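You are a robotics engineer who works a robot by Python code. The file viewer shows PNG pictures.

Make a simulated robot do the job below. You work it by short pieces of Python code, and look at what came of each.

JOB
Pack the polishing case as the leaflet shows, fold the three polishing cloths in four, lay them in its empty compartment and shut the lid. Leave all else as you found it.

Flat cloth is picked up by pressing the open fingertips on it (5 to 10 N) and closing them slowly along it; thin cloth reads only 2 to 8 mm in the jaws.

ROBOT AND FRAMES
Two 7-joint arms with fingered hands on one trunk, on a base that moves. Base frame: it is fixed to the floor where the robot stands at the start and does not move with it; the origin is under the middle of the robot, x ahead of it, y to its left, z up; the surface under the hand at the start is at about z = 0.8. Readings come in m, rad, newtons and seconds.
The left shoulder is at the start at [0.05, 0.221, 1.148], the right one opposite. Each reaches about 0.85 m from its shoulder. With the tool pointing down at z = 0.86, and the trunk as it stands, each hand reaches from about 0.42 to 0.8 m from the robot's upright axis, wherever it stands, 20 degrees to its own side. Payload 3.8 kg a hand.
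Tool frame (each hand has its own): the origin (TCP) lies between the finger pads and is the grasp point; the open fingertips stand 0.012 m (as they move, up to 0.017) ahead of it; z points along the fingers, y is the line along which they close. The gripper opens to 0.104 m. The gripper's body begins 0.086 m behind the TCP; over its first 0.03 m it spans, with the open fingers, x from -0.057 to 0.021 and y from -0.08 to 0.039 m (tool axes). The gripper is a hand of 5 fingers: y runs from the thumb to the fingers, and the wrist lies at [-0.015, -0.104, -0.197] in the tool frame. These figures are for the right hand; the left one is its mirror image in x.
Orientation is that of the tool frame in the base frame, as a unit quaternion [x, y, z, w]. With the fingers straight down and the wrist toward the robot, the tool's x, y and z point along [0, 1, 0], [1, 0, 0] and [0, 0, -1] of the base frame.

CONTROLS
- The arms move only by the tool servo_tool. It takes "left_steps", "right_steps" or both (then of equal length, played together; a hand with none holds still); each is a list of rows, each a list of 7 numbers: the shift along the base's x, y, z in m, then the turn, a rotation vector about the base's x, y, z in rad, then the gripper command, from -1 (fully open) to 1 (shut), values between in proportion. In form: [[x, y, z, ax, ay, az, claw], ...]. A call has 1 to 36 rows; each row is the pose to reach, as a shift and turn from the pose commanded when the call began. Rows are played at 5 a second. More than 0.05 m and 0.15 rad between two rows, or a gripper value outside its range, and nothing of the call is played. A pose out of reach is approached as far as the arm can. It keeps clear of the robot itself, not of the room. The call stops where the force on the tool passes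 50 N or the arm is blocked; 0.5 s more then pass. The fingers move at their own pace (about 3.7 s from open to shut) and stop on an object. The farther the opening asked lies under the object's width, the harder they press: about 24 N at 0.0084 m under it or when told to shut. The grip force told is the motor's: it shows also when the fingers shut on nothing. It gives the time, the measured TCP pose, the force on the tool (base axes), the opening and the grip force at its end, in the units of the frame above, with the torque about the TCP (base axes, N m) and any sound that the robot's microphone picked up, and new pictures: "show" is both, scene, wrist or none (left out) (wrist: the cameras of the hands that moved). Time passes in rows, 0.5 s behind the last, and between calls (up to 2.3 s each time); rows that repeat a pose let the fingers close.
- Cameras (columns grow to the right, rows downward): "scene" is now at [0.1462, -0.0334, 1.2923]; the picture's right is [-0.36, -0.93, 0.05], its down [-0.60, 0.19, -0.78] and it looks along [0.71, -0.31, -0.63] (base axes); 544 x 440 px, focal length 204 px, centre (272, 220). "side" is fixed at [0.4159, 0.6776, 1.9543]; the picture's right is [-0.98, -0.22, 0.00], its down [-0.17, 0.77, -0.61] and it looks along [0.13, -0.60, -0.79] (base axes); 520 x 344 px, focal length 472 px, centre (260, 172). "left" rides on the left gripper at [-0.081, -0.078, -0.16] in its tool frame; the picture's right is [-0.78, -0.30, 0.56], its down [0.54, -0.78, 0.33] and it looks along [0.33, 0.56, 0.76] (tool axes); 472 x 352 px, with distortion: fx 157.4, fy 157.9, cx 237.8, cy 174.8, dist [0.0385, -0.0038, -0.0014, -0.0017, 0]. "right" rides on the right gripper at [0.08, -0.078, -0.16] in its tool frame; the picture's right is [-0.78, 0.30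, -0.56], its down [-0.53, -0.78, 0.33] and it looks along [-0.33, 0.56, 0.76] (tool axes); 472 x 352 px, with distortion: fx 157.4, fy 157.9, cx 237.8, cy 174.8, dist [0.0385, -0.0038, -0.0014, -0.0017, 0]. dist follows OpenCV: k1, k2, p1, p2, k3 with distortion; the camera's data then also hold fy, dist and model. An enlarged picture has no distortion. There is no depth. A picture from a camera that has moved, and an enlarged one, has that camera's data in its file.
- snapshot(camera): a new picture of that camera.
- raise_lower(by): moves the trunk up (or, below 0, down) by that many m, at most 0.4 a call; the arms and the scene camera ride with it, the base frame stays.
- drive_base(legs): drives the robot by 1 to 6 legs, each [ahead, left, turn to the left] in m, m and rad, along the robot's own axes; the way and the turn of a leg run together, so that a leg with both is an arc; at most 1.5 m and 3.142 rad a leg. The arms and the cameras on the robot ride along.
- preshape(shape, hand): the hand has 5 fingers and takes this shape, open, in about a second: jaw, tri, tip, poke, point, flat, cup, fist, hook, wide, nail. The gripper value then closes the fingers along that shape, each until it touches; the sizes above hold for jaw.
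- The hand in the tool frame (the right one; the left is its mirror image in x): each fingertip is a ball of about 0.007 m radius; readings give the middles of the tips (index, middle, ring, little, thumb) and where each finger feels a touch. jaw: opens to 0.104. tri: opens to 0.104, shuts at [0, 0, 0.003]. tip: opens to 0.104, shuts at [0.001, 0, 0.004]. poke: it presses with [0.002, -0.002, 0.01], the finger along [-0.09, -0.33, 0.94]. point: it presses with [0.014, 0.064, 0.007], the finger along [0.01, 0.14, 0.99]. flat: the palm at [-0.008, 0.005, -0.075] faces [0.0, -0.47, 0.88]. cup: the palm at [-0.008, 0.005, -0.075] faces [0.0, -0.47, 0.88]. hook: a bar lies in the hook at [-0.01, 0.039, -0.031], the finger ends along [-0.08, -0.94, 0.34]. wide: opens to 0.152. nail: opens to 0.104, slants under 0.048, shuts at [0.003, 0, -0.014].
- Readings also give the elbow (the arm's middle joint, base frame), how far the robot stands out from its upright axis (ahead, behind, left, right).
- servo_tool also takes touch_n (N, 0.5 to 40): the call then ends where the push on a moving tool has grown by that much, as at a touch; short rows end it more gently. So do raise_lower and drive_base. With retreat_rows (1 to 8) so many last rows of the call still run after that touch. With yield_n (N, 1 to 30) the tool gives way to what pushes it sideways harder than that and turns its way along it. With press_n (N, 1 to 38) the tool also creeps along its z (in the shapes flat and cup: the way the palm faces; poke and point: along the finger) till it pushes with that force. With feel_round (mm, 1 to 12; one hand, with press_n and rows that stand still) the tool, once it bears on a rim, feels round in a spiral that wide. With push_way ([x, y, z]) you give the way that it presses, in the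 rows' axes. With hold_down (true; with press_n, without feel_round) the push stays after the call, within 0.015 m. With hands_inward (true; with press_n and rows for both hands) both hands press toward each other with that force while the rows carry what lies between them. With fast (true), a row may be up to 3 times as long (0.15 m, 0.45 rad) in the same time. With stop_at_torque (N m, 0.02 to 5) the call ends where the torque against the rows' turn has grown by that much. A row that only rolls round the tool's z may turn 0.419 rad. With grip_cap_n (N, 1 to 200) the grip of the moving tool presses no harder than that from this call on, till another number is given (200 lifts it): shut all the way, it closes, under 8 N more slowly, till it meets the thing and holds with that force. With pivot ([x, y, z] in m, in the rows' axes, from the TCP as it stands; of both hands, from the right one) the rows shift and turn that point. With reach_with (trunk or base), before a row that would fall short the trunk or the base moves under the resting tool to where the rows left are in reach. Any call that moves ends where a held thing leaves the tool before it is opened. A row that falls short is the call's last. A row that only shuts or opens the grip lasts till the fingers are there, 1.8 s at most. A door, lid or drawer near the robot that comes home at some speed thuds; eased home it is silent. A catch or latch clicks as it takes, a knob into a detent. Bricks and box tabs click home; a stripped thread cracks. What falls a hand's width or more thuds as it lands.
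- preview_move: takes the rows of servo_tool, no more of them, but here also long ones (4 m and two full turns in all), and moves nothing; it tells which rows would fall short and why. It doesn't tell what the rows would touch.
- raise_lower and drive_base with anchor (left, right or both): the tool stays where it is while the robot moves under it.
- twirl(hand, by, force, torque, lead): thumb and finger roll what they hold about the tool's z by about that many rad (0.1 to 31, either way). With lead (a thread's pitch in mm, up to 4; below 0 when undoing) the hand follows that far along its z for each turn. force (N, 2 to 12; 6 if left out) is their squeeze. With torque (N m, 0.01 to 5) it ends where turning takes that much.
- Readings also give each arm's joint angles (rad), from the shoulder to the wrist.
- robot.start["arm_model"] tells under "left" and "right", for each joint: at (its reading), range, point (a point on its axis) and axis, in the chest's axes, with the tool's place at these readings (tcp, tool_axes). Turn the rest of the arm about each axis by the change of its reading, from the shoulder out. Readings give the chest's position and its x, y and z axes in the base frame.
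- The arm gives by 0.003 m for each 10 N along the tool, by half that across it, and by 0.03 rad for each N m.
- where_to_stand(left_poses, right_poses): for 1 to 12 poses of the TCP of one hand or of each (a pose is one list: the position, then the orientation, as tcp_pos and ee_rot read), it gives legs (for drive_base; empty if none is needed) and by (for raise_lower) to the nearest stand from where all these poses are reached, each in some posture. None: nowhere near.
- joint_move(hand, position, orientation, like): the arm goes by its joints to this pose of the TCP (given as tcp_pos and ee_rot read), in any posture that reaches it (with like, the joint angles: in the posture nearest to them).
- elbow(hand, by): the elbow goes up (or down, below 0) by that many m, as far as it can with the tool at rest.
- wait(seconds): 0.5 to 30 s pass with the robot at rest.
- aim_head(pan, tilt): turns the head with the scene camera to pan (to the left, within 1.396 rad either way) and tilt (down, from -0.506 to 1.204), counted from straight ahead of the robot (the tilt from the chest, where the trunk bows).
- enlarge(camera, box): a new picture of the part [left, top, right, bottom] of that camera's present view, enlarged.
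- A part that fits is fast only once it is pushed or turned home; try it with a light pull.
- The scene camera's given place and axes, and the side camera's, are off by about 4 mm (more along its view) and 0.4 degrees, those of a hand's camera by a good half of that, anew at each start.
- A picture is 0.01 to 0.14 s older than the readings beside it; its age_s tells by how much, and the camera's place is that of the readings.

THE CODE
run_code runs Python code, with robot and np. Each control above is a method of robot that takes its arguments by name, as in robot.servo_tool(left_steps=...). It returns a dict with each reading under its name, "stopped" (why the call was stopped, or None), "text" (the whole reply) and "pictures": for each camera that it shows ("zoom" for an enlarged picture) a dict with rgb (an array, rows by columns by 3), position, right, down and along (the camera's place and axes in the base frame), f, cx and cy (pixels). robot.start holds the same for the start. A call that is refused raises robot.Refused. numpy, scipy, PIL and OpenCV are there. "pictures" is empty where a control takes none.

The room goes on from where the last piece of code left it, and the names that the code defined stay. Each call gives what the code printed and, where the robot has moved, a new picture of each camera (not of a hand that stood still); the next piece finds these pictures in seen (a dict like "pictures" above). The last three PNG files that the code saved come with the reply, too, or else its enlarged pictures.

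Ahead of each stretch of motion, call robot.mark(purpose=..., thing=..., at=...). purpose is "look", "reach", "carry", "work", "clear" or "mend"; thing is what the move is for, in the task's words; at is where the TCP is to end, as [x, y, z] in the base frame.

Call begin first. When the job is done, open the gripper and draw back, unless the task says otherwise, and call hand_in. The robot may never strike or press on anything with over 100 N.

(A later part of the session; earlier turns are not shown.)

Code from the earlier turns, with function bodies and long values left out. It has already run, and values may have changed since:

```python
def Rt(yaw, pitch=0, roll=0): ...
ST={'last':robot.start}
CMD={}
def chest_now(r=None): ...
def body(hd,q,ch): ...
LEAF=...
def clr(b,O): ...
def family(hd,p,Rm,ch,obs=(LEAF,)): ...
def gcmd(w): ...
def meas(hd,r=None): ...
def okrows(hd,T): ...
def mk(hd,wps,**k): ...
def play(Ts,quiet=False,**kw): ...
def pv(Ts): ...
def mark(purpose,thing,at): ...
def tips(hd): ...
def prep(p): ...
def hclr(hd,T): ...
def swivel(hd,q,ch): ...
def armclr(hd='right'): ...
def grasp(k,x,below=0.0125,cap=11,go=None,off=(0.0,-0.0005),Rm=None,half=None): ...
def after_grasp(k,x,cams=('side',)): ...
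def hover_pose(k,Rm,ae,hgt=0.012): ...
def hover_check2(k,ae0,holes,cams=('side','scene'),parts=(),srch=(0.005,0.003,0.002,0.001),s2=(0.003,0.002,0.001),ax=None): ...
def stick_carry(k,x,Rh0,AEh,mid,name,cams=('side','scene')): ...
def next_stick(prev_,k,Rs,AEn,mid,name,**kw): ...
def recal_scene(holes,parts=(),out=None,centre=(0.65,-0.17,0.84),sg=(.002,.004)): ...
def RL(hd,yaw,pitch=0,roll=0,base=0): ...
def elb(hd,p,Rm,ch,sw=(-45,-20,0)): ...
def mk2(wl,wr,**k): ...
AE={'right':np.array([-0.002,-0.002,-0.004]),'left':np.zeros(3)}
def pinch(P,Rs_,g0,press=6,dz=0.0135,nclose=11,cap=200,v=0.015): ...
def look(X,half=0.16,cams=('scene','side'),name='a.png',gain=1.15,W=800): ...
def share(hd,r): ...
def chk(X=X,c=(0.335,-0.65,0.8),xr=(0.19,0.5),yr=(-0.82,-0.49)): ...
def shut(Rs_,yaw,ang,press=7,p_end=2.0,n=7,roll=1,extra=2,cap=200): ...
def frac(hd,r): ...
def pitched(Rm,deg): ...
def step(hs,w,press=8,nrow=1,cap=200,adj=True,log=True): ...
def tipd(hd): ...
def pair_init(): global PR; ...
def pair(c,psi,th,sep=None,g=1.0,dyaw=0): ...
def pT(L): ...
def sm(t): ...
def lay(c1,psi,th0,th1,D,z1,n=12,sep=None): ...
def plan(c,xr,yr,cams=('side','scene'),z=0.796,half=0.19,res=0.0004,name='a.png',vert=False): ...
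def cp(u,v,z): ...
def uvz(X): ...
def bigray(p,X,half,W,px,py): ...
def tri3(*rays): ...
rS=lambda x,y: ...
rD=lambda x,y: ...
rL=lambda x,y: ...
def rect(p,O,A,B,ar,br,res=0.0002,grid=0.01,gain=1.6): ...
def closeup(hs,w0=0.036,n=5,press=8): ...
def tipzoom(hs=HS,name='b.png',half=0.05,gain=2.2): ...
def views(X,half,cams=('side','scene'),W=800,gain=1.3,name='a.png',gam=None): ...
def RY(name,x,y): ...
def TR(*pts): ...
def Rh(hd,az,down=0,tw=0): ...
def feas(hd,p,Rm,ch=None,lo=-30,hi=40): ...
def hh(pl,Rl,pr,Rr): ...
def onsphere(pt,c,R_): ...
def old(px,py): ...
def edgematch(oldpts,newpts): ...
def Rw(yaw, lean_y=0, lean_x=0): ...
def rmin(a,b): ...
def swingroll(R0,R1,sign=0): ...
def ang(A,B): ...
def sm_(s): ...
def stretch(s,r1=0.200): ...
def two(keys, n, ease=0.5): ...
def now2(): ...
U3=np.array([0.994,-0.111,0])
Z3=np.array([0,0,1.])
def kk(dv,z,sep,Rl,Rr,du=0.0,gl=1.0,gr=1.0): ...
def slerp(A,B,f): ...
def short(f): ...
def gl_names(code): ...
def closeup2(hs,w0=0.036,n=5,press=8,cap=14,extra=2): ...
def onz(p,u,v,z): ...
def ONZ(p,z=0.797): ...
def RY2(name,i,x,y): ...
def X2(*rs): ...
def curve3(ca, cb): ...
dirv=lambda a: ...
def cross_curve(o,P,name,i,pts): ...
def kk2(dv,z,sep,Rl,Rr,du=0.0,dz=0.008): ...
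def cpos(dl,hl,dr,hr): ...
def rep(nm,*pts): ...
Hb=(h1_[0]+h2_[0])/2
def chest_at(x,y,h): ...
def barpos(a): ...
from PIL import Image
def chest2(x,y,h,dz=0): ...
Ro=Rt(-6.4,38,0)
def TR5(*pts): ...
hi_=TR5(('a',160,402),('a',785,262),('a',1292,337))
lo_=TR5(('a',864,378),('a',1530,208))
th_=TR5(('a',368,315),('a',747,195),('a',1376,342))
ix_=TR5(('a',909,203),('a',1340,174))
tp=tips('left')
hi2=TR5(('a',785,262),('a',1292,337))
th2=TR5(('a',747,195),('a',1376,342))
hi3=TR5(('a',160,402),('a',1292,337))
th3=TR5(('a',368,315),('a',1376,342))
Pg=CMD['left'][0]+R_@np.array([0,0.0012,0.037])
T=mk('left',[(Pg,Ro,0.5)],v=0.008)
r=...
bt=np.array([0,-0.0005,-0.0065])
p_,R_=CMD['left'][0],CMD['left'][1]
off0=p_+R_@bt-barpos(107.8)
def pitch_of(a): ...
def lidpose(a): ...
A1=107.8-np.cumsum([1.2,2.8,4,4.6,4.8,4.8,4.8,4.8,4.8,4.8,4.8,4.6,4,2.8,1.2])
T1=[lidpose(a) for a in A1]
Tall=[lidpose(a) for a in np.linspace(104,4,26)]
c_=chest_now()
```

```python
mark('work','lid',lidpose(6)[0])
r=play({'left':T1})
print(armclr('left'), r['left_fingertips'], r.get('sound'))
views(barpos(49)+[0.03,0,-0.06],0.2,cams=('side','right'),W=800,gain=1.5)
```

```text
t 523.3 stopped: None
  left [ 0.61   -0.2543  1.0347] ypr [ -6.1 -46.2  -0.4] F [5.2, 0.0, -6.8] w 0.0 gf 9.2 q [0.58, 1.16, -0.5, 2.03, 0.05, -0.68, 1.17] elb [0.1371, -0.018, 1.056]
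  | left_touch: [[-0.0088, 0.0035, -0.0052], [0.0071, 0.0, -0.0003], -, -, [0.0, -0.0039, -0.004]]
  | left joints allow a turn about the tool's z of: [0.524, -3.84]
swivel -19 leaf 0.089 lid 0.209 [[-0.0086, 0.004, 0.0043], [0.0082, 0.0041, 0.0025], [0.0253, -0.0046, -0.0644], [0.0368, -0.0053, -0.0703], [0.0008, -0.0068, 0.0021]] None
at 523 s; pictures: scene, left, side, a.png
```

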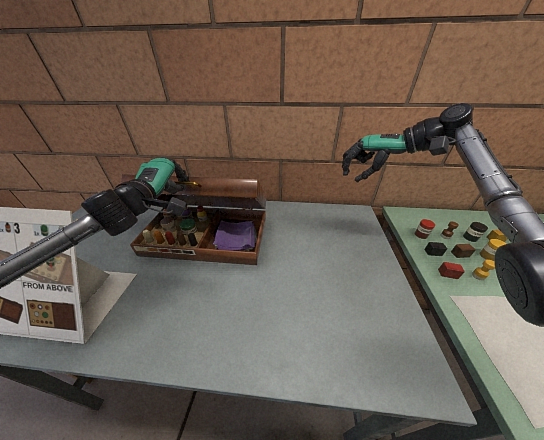

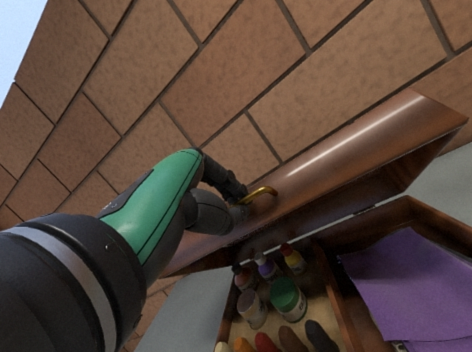

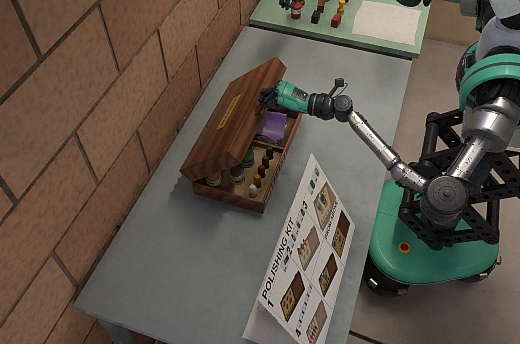

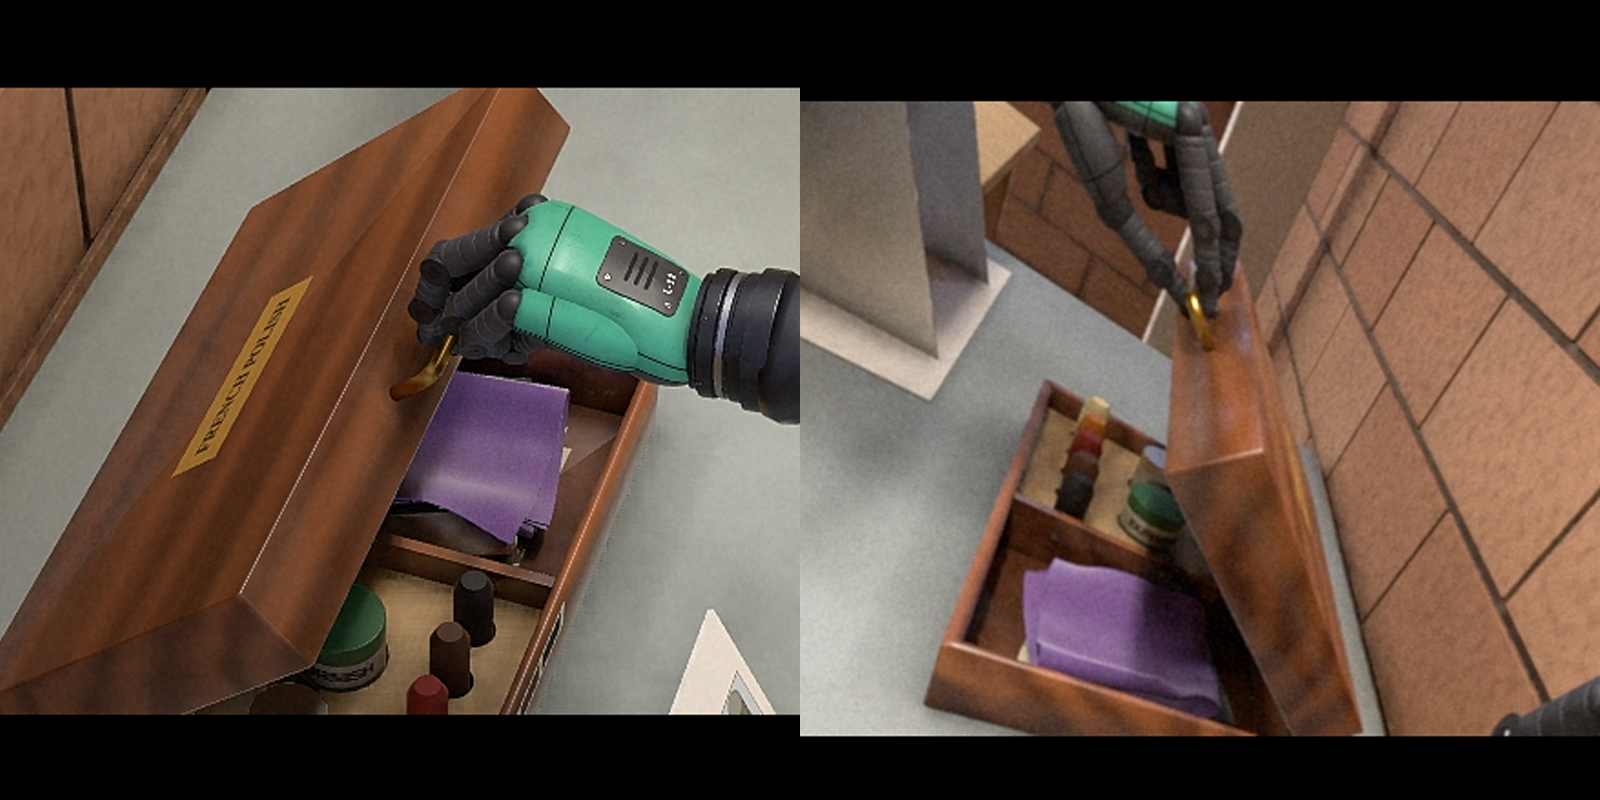

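```python
print(CMD['left'][0].round(4), lidpose(49)[0].round(4))
def radial(a): return -np.cos(np.radians(a))*U3+np.sin(np.radians(a))*Z3
def lidpose2(a):
    p,Rm,g=lidpose(a); return (p-np.interp(a,[6,44,49],[0.0048,0.004,0.002])*radial(a),Rm,g)
A2=49-np.cumsum([1.2,2.8,4,4.6,4.8,4.8,4.4,3.8,3,2,1]); print(A2.round(1))
T2=[lidpose2(a) for a in A2]
print(pv({'left':T2}))
r=play({'left':T2})
print(armclr('left'), r['left_fingertips'], r.get('sound'))
views(barpos(8)+[0.04,0,-0.01],0.14,cams=('side','right'),W=800,gain=1.5)
```

```text
[ 0.6095 -0.2546  1.0333] [ 0.6095 -0.2546  1.0333]
[47.8 45.  41.  36.4 31.6 26.8 22.4 18.6 15.6 13.6 12.6]
every row is in reach
t 526.7 stopped: None
  left [ 0.5359 -0.2461  0.901 ] ypr [ -6.2 -51.3  -0.3] F [-1.3, -0.1, -2.6] w 0.0 gf 9.3 q [-0.08, 1.02, -0.25, 2.07, -0.83, -0.56, 1.74] elb [0.0511, -0.0253, 0.999]
  | left_touch: [[-0.0091, 0.0028, -0.0122], -, -, -, -]
  | left joints allow a turn about the tool's z of: [4.538, -3.491]
swivel -21 leaf 0.086 lid 0.258 [[-0.0085, 0.0021, 0.0044], [0.0094, 0.0031, 0.0034], [0.0253, -0.0046, -0.0644], [0.0368, -0.0053, -0.0703], [0.001, -0.0058, 0.0015]] None
at 527 s; pictures: scene, left, side, a.png
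```

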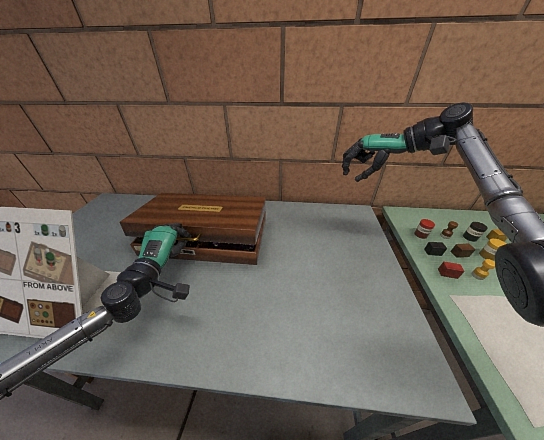

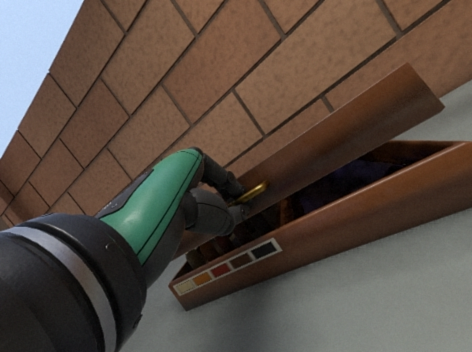

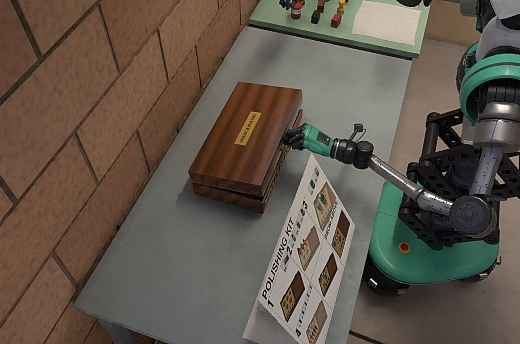

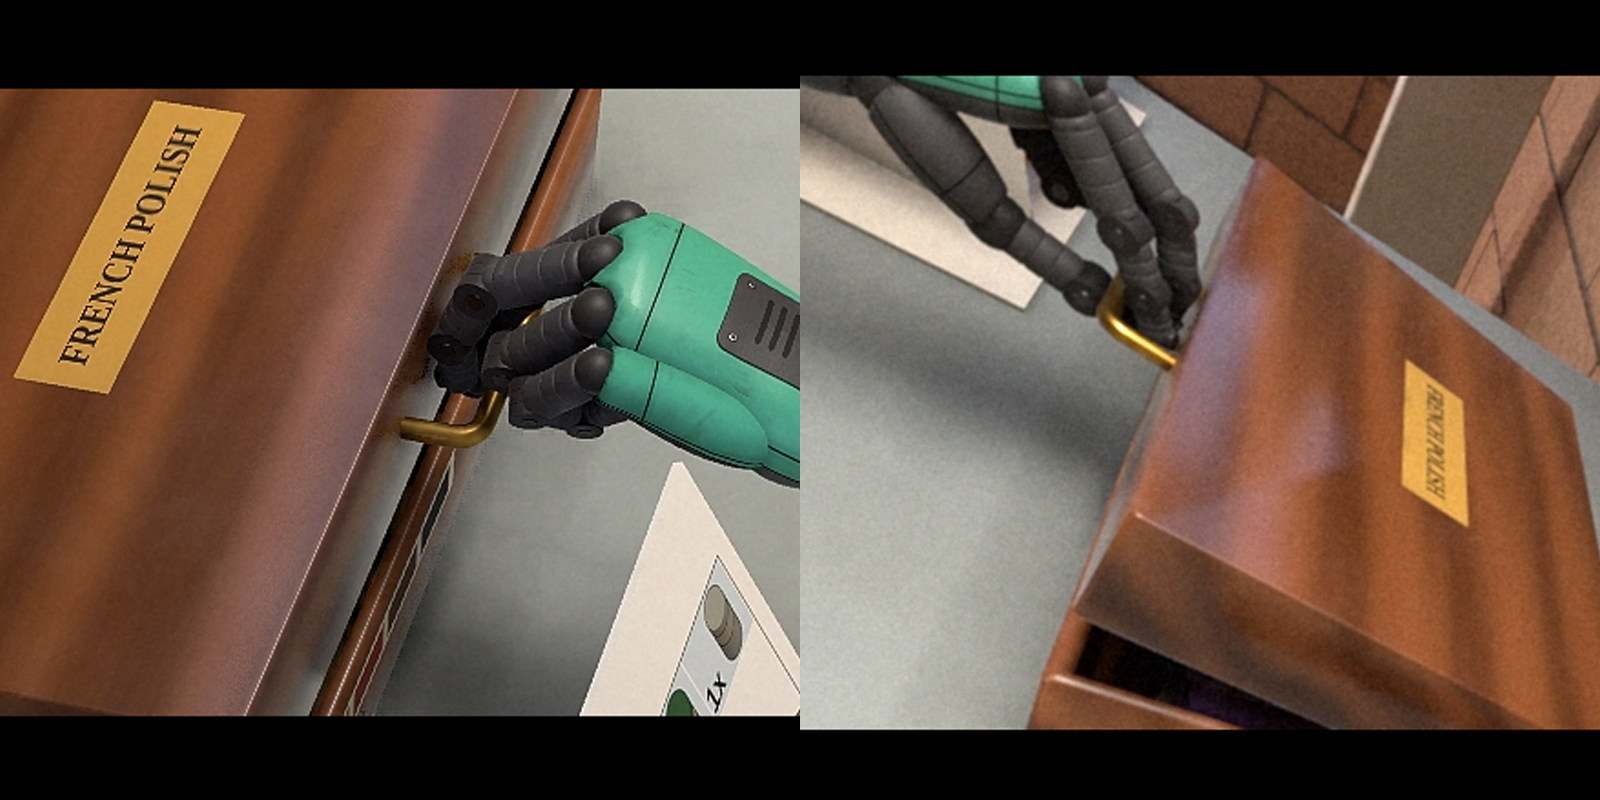

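```python
def lidpose3(a):
    p,Rm,g=lidpose(a); return (p-np.interp(a,[7,12.6],[0.0025,0.0047])*radial(a),Rm,g)
A3=np.array([11.6,10.4,9.2,8.2,7.3,6.5,5.8,5.2,4.6,4.0,3.4,2.8,2.2])
T3=[lidpose3(a) for a in A3]
r=play({'left':T3},touch_n=7)
print(r['text'][-700:])
views(barpos(6)+[0.02,-0.05,-0.02],0.17,cams=('scene','right'),W=800,gain=1.5)
```

```text
t 529.9 stopped: stopped in row 13 (left hand): the force on the tool changed by as much as was asked; the commanded pose now lies on the row's line, as far along as the tool got
  left [ 0.5291 -0.245   0.8639] ypr [ -6.1 -51.7  -0.3] F [3.4, -0.8, 3.0] w 0.0 gf 9.0 q [-0.12, 0.91, -0.24, 1.99, -1.04, -0.5, 1.84] elb [0.035, -0.0428, 0.974]
  | left_touch: [[-0.01, 0.0057, -0.0148], [0.0082, 0.0235, 0.0001], -, -, -]
  | left joints allow a turn about the tool's z of: [1.047, -2.967]
  | stopped in row 13 (left hand): the force on the tool changed by as much as was asked; the commanded pose now lies on the row's line, as far along as the tool got
67, -0.0547], [-0.0361, -0.0081, -0.0621], [0.0003, -0.0175, 0.0026]]
right_joint angles: [1.41, 0.312, -0.393, 0.693, 1.419, -1.428, -1.068]
right_elbow: [0.244, -0.818, 1.107]
left joints allow a turn about the tool's z of: [1.047, -2.967]
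trunk travel left (down, up): [-0.238, 0.218]
robot x, y, heading: [-0.041, -0.4811, -0.115]
stands out: [0.75, 0.36, 0.53, 0.37]
chest position: [-0.0373, -0.4838, 1.1656]
chest axes: [[0.9855, -0.1131, -0.1262], [0.1141, 0.9935, 0.0002], [0.1253, -0.0146, 0.992]]
head pan, tilt: [0.099, 0.548]
stopped in row 13 (left hand): the force on the tool changed by as much as was asked; the commanded pose now lies on the row's line, as far along as the tool got
at 530 s; pictures: scene, left, side, a.png
```

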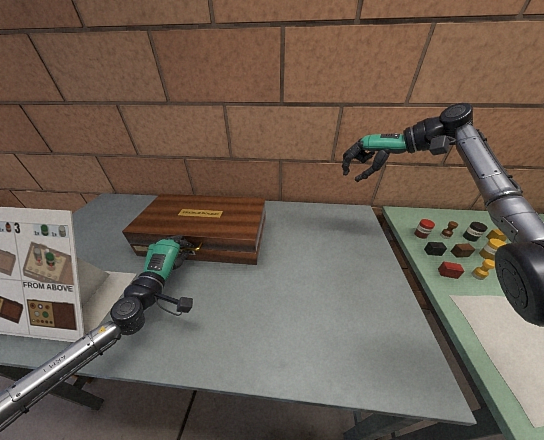

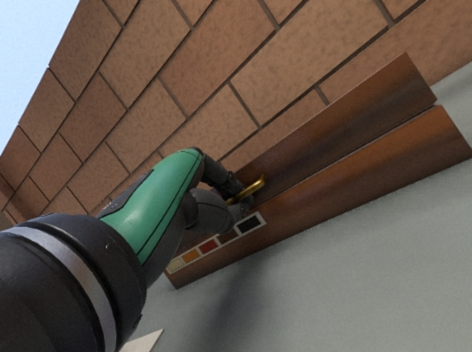

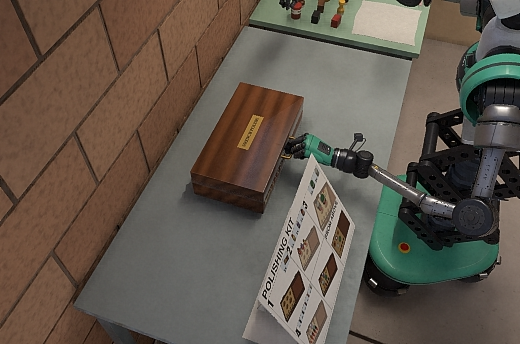

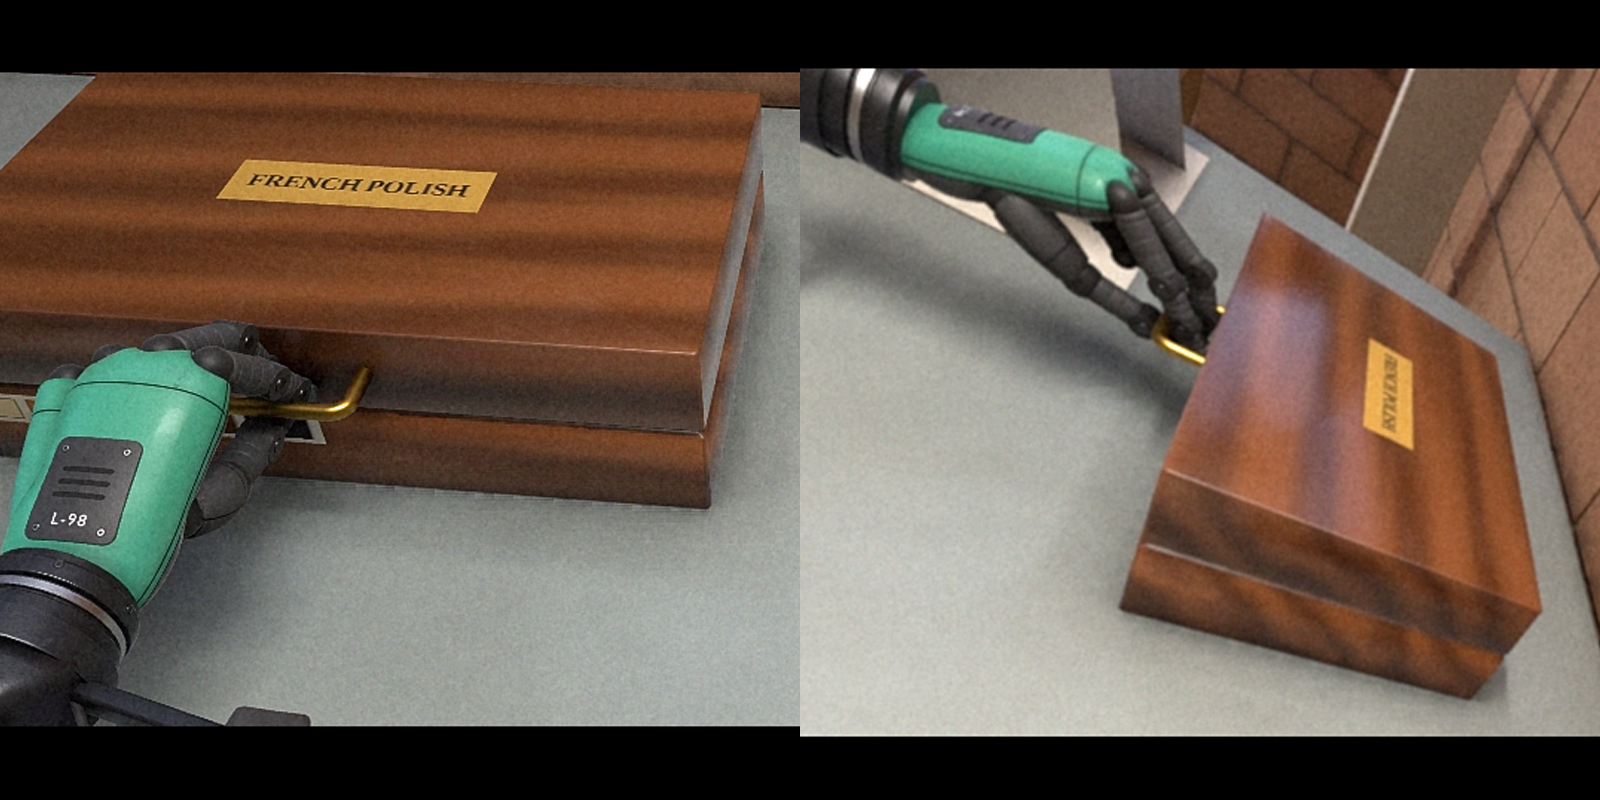

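```python
print(r['left_fingertips'], [k_ for k_ in r if 'sound' in k_ or 'heard' in k_])
views(cp(0.0,0.02,0.85),0.05,cams=('scene','left','right'),W=550,gain=1.9,name='a.png')
views(cp(0.1,0.0,0.85),0.13,cams=('right',),W=900,gain=1.7,name='b.png')
views(cp(0.1,0.39,0.85),0.13,cams=('side',),W=900,gain=1.7,name='c.png')
```

```text
[[-0.0085, 0.0041, 0.0039], [0.0094, 0.0031, 0.0034], [0.0253, -0.0046, -0.0644], [0.0368, -0.0053, -0.0703], [-0.0006, -0.0037, 0.0021]] []
at 530 s; pictures: a.png, b.png, c.png
```

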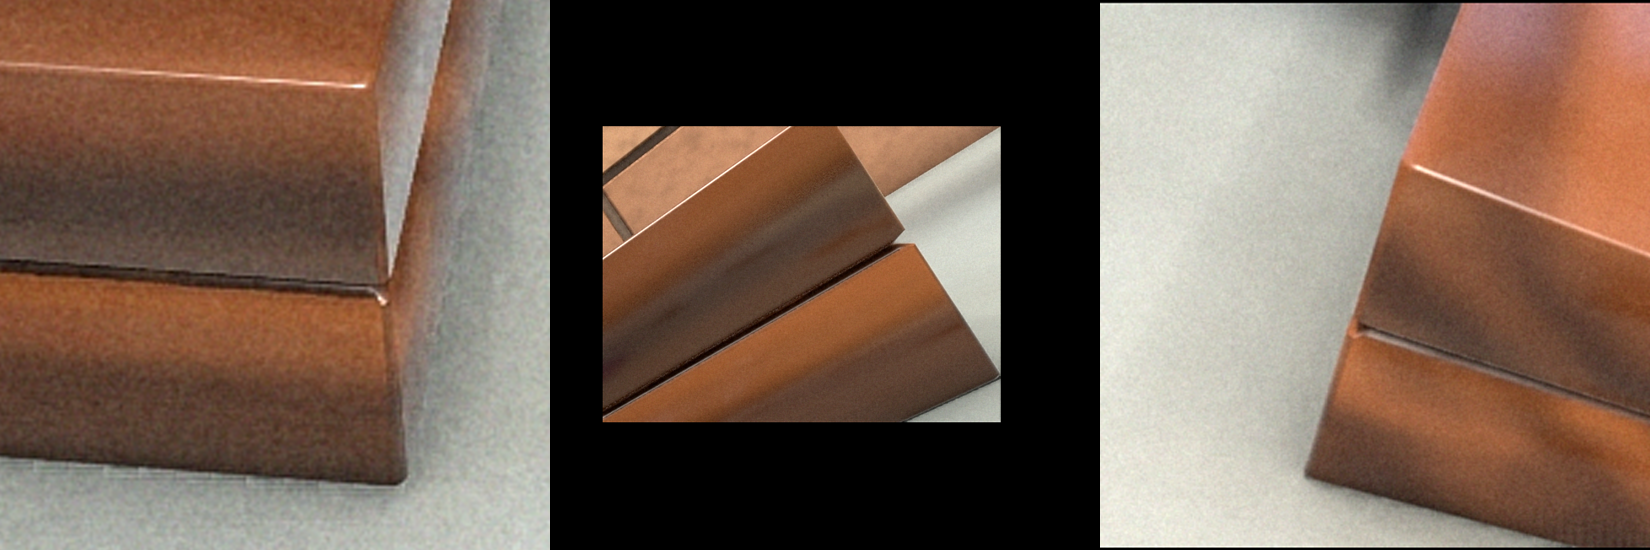

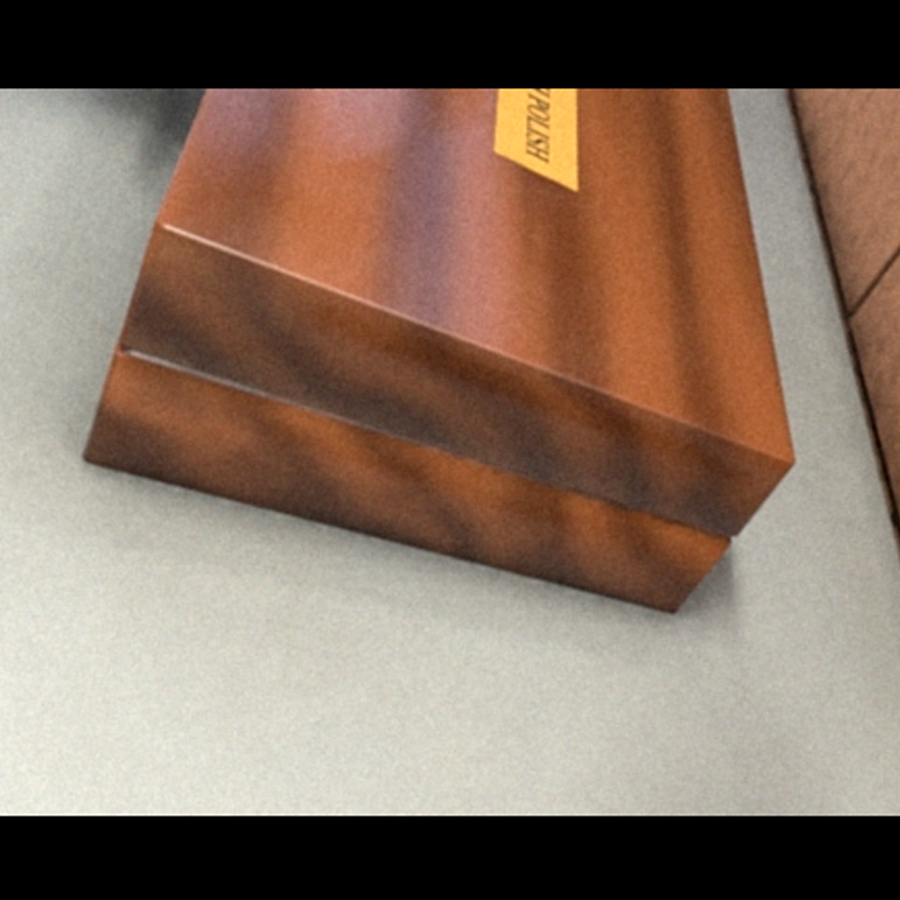

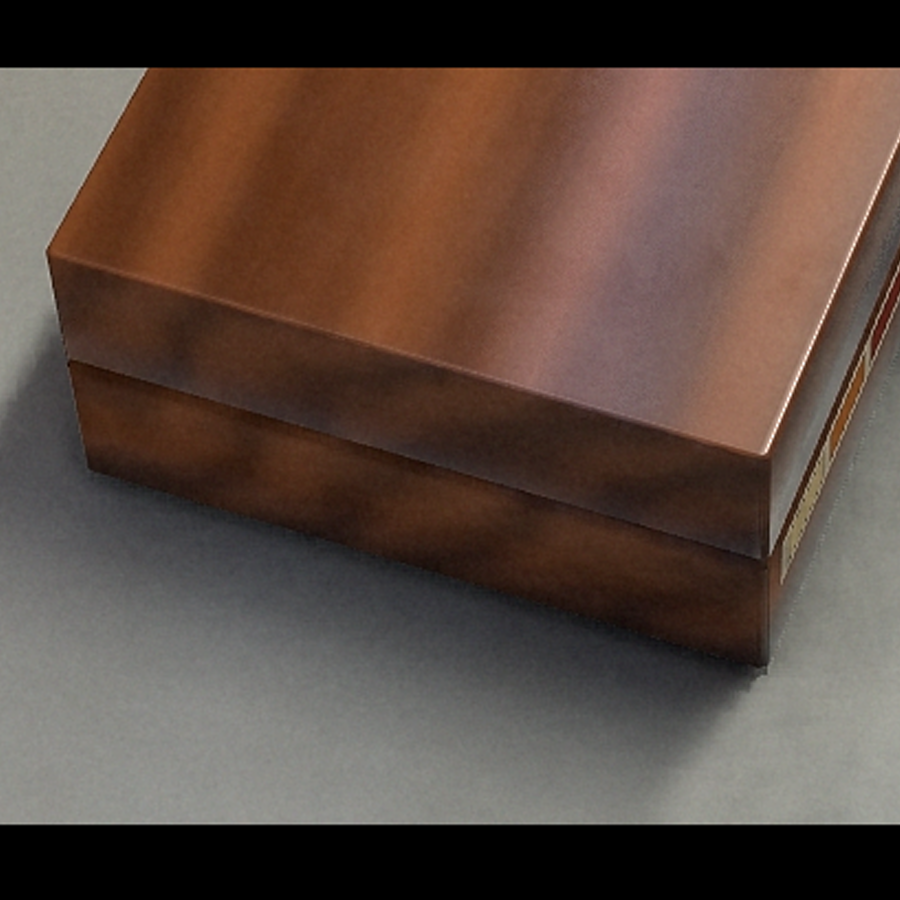

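```python
views(cp(0.004,0.0,0.849),0.02,cams=('scene','left','right'),W=550,gain=1.9,name='a.png')
views(cp(0.22,0.0,0.849),0.02,cams=('scene','right'),W=550,gain=1.9,name='b.png')
views(cp(0.004,0.17,0.86),0.06,cams=('left','right'),W=800,gain=1.9,name='c.png')
```

```text
at 530 s; pictures: a.png, b.png, c.png
```

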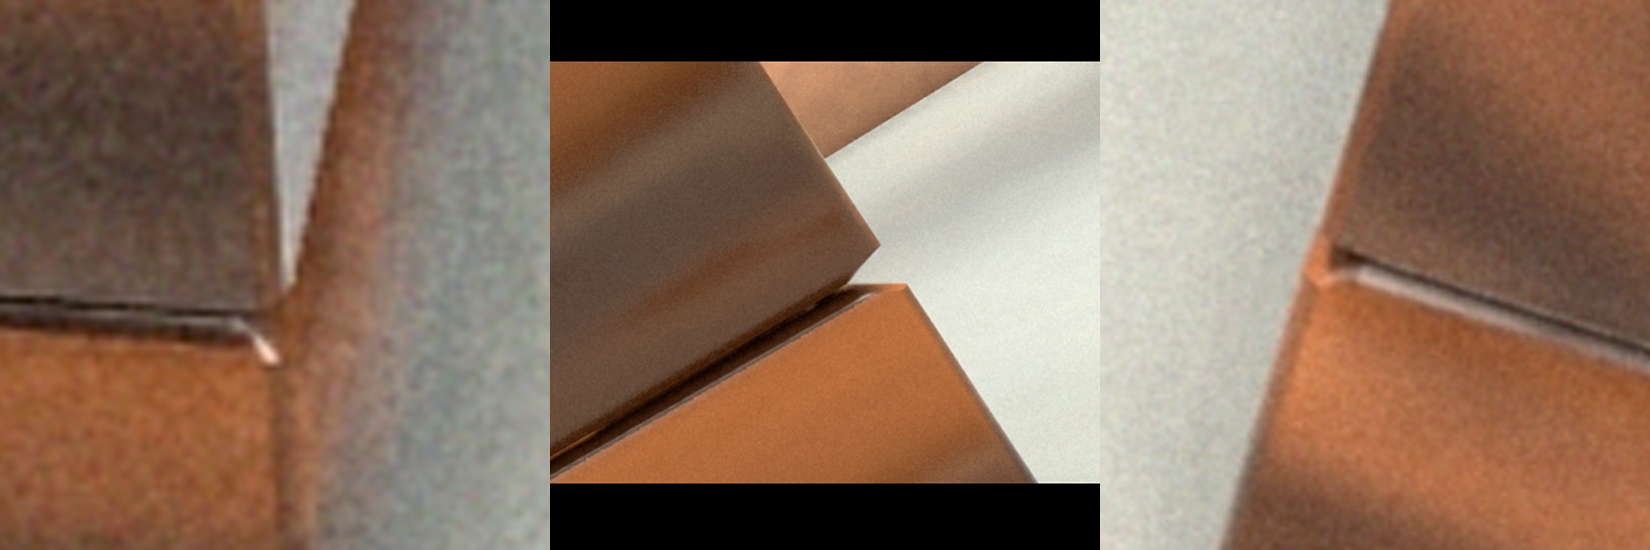

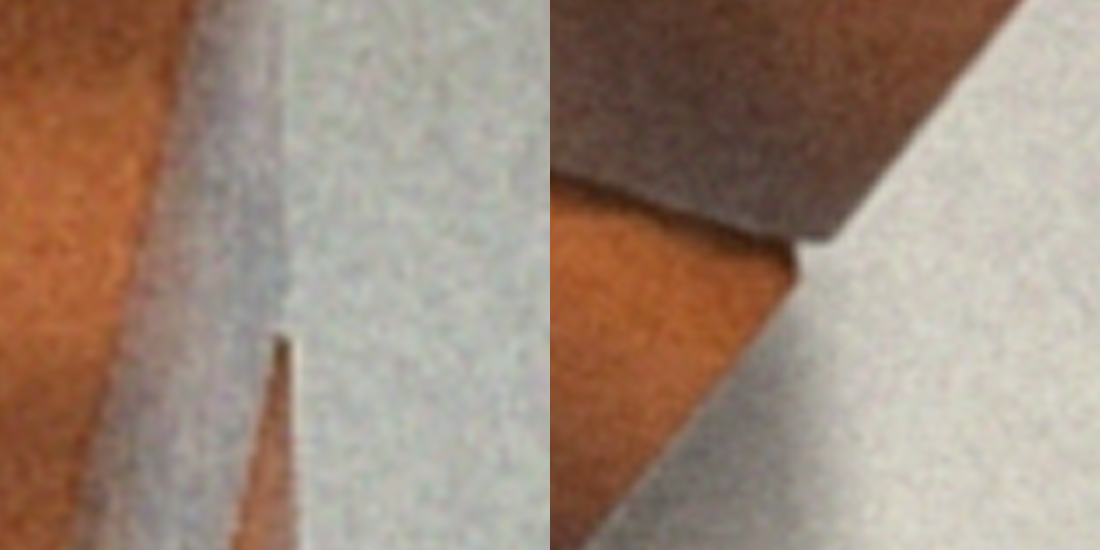

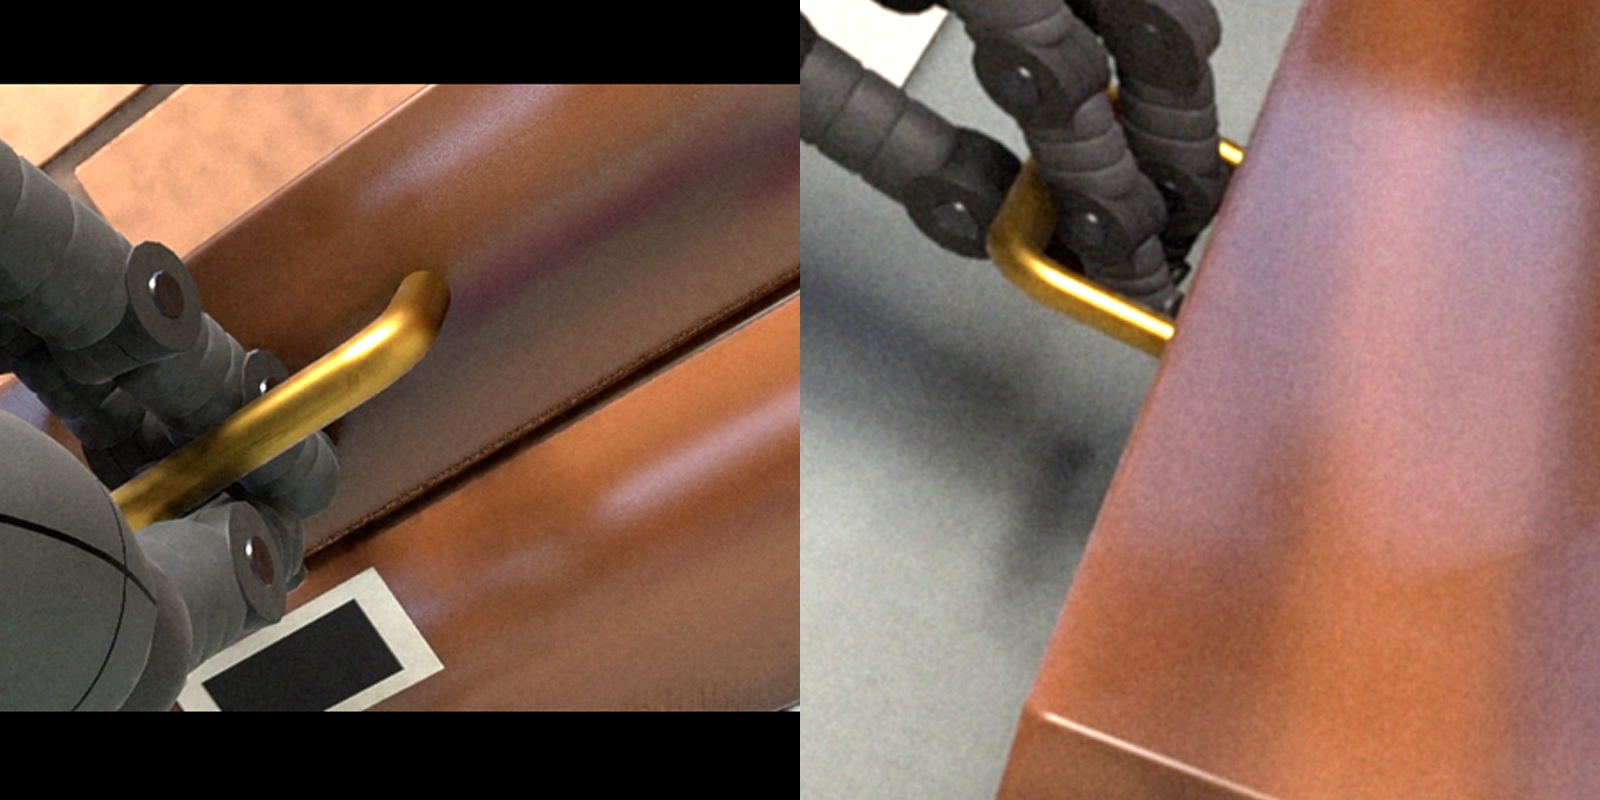

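```python
p0,R0_,_=CMD['left']; yt,zt=R0_[:,1],R0_[:,2]
g1=gcmd(0.019)
TL=[(p0-dz*zt+dy*yt,R0_,g) for dz,dy,g in [(0.005,0.001,g1),(0.009,0.002,g1),(0.011,0.002,g1),(0.012,0.002,g1),(0.015,0.002,g1),(0.022,0.002,g1),(0.033,0.003,g1)]]
sv_=list(CMD['left']); CMD['left']=list(TL[-1])
Pe=np.array([0.50,-0.335,1.04])
TL2=mk('left',[(p0-0.056*zt+0.012*yt,Rt(-6.4,49,0),gcmd(0.035)),(np.array([0.487,-0.28,0.965]),Rt(-8,40,0),-0.4),(Pe,Rt(-10,28,0),-1.0)],v=0.02)
CMD['left']=sv_
TL=TL+TL2
pr,Rr_,gr=CMD['right']
n2=len(TL2)
TR_=[(pr,Rr_,gr)]*7+mk('right',[(pr+np.array([-0.08,0.0,0.0]),Rr_,-1.0)],n=n2)
print(len(TL),len(TR_),okrows('left',TL),pv({'left':TL,'right':TR_}),hclr('left',TL)['leaf'])
for t in TL: print(t[0].round(3),round(t[2],2))
```

```text
20 20 True every row is in reach 0.09
[ 0.526 -0.245  0.868] 0.63
[ 0.523 -0.244  0.871] 0.63
[ 0.522 -0.244  0.872] 0.63
[ 0.521 -0.244  0.873] 0.63
[ 0.519 -0.244  0.875] 0.63
[ 0.513 -0.243  0.879] 0.63
[ 0.505 -0.242  0.887] 0.63
[ 0.5   -0.241  0.894] 0.53
[ 0.493 -0.241  0.908] 0.33
[ 0.491 -0.244  0.921] 0.16
[ 0.489 -0.254  0.935] -0.01
[ 0.488 -0.265  0.948] -0.18
[ 0.487 -0.277  0.961] -0.35
[ 0.487 -0.286  0.974] -0.47
[ 0.488 -0.296  0.987] -0.58
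[ 0.49  -0.305  1.   ] -0.68
[ 0.492 -0.315  1.013] -0.78
[ 0.496 -0.324  1.026] -0.89
[ 0.499 -0.332  1.036] -0.96
[ 0.5   -0.335  1.04 ] -1.0
at 530 s; pictures: scene, side
```

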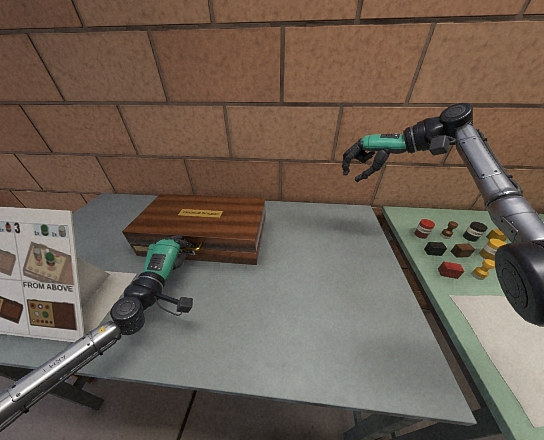

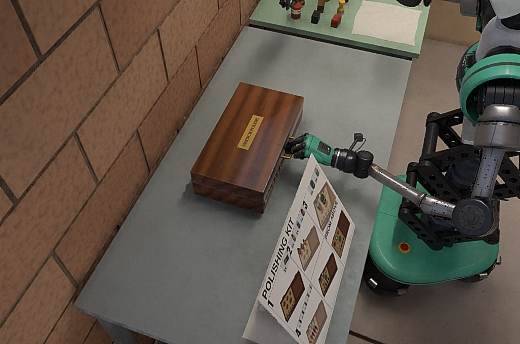

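```python
print(ST['last']['time_s'], meas('left')[0], CMD['left'][0], p0)
assert np.linalg.norm(CMD['left'][0]-p0)<1e-6 and np.linalg.norm(meas('left')[0]-p0)<0.004
mark('clear','lid',Pe)
r=play({'left':TL,'right':TR_})
print(armclr('left'))
views(cp(0.05,0.19,0.85),0.26,cams=('side','scene'),W=800,gain=1.5,name='a.png')
views(cp(0.004,0.0,0.849),0.04,cams=('scene','left','right'),W=550,gain=1.9,name='b.png')
```

```text
529.9 [ 0.5291 -0.245   0.8639] [ 0.5291 -0.245   0.8639] [ 0.5291 -0.245   0.8639]
t 534.2 stopped: None
  left [ 0.4999 -0.3352  1.0391] ypr [-10.3 -28.2   0.4] F [0.6, -0.3, -0.6] w 0.0967 gf 0.0 q [0.65, 1.08, -0.44, 2.36, 0.47, -1.21, 0.9] elb [0.1528, -0.03, 1.0452]
  right [ 0.5498 -0.7139  1.0503] ypr [ 60.3 -22.1   0. ] F [-0.1, 0.0, 0.0] w 0.0972 gf 0.0 q [1.08, 0.5, -0.3, 1.32, 1.47, -1.47, -0.79] elb [0.19, -0.8649, 1.034]
  | left joints allow a turn about the tool's z of: [4.014, -0.873]
  | right joints allow a turn about the tool's z of: [3.491, -1.047]
swivel -25 leaf 0.184 lid 0.292
at 539 s; pictures: scene, right, left, side, a.png, b.png
```

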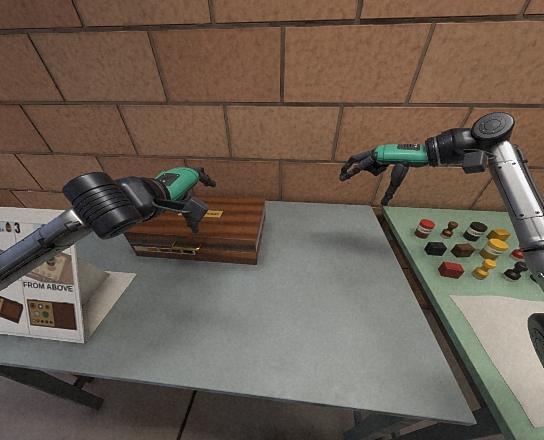

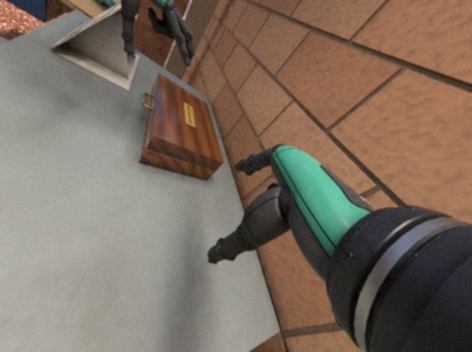

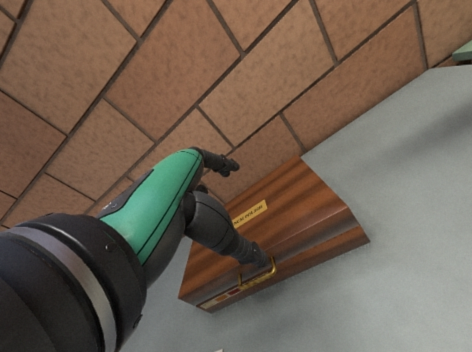

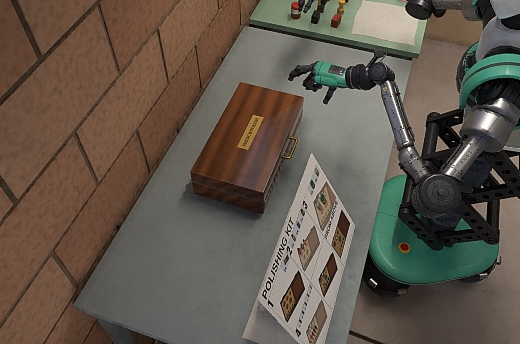

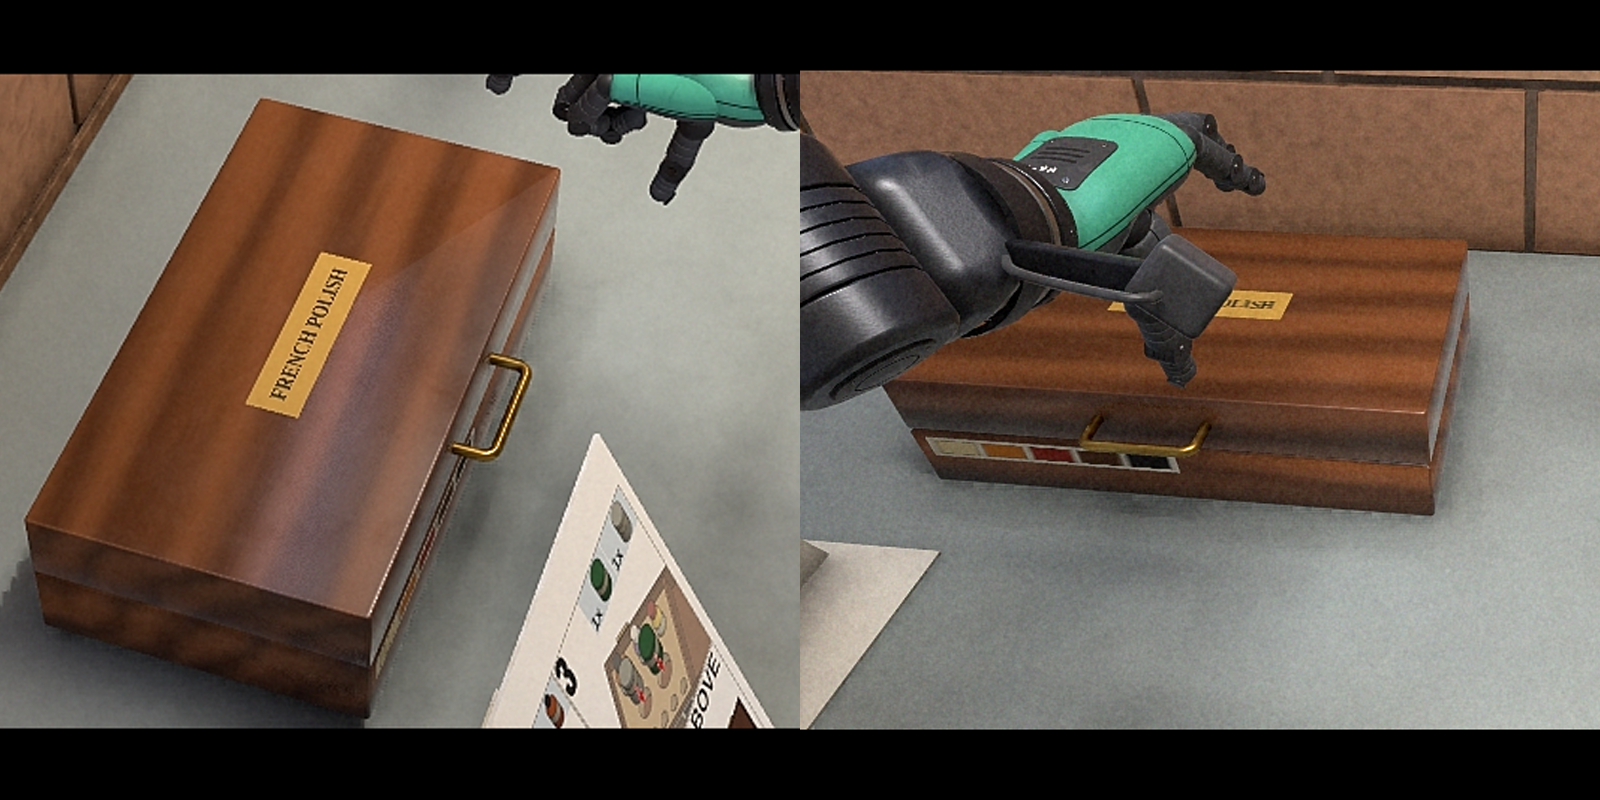

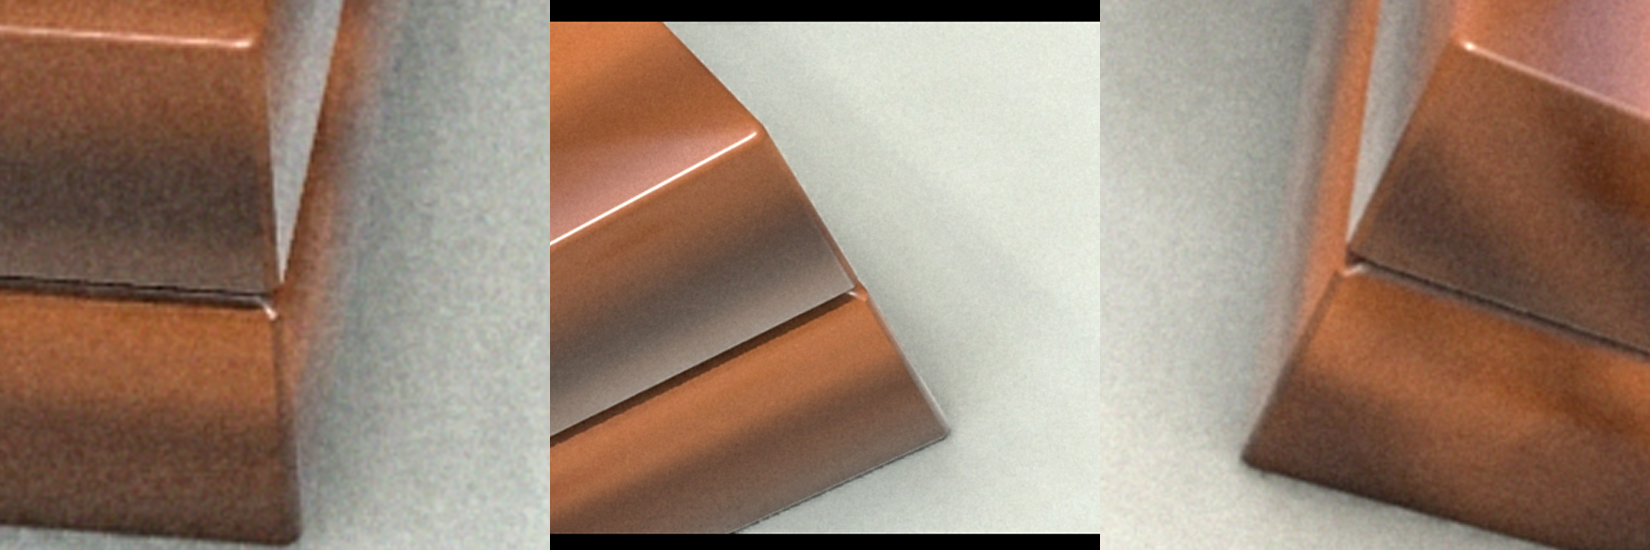

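```python
a0=robot.start['pictures']['side']['rgb']; a1=robot.snapshot(camera='side')['pictures']['side']['rgb']
Image.fromarray(np.hstack([a0,a1])).resize((1664,550),Image.LANCZOS).save('a.png')
```

```text
at 541 s; pictures: a.png
```

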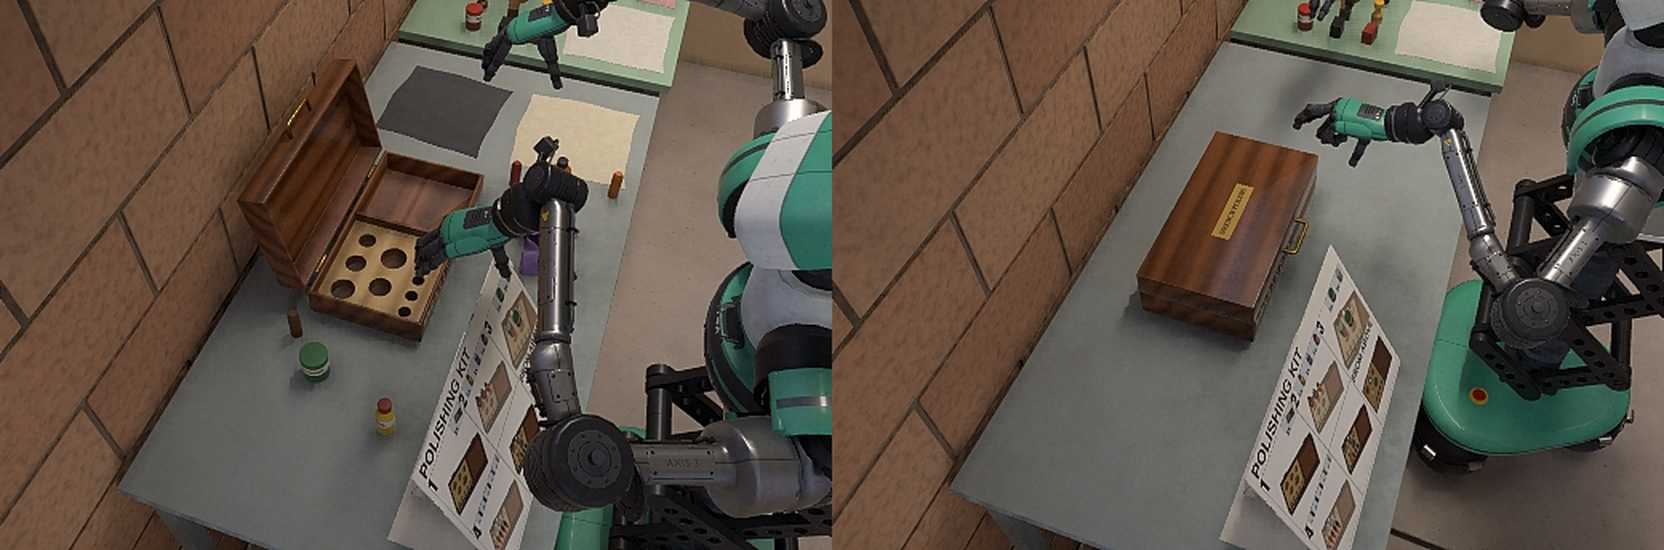

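Request:
hand_in()

```text
Handed in.
```

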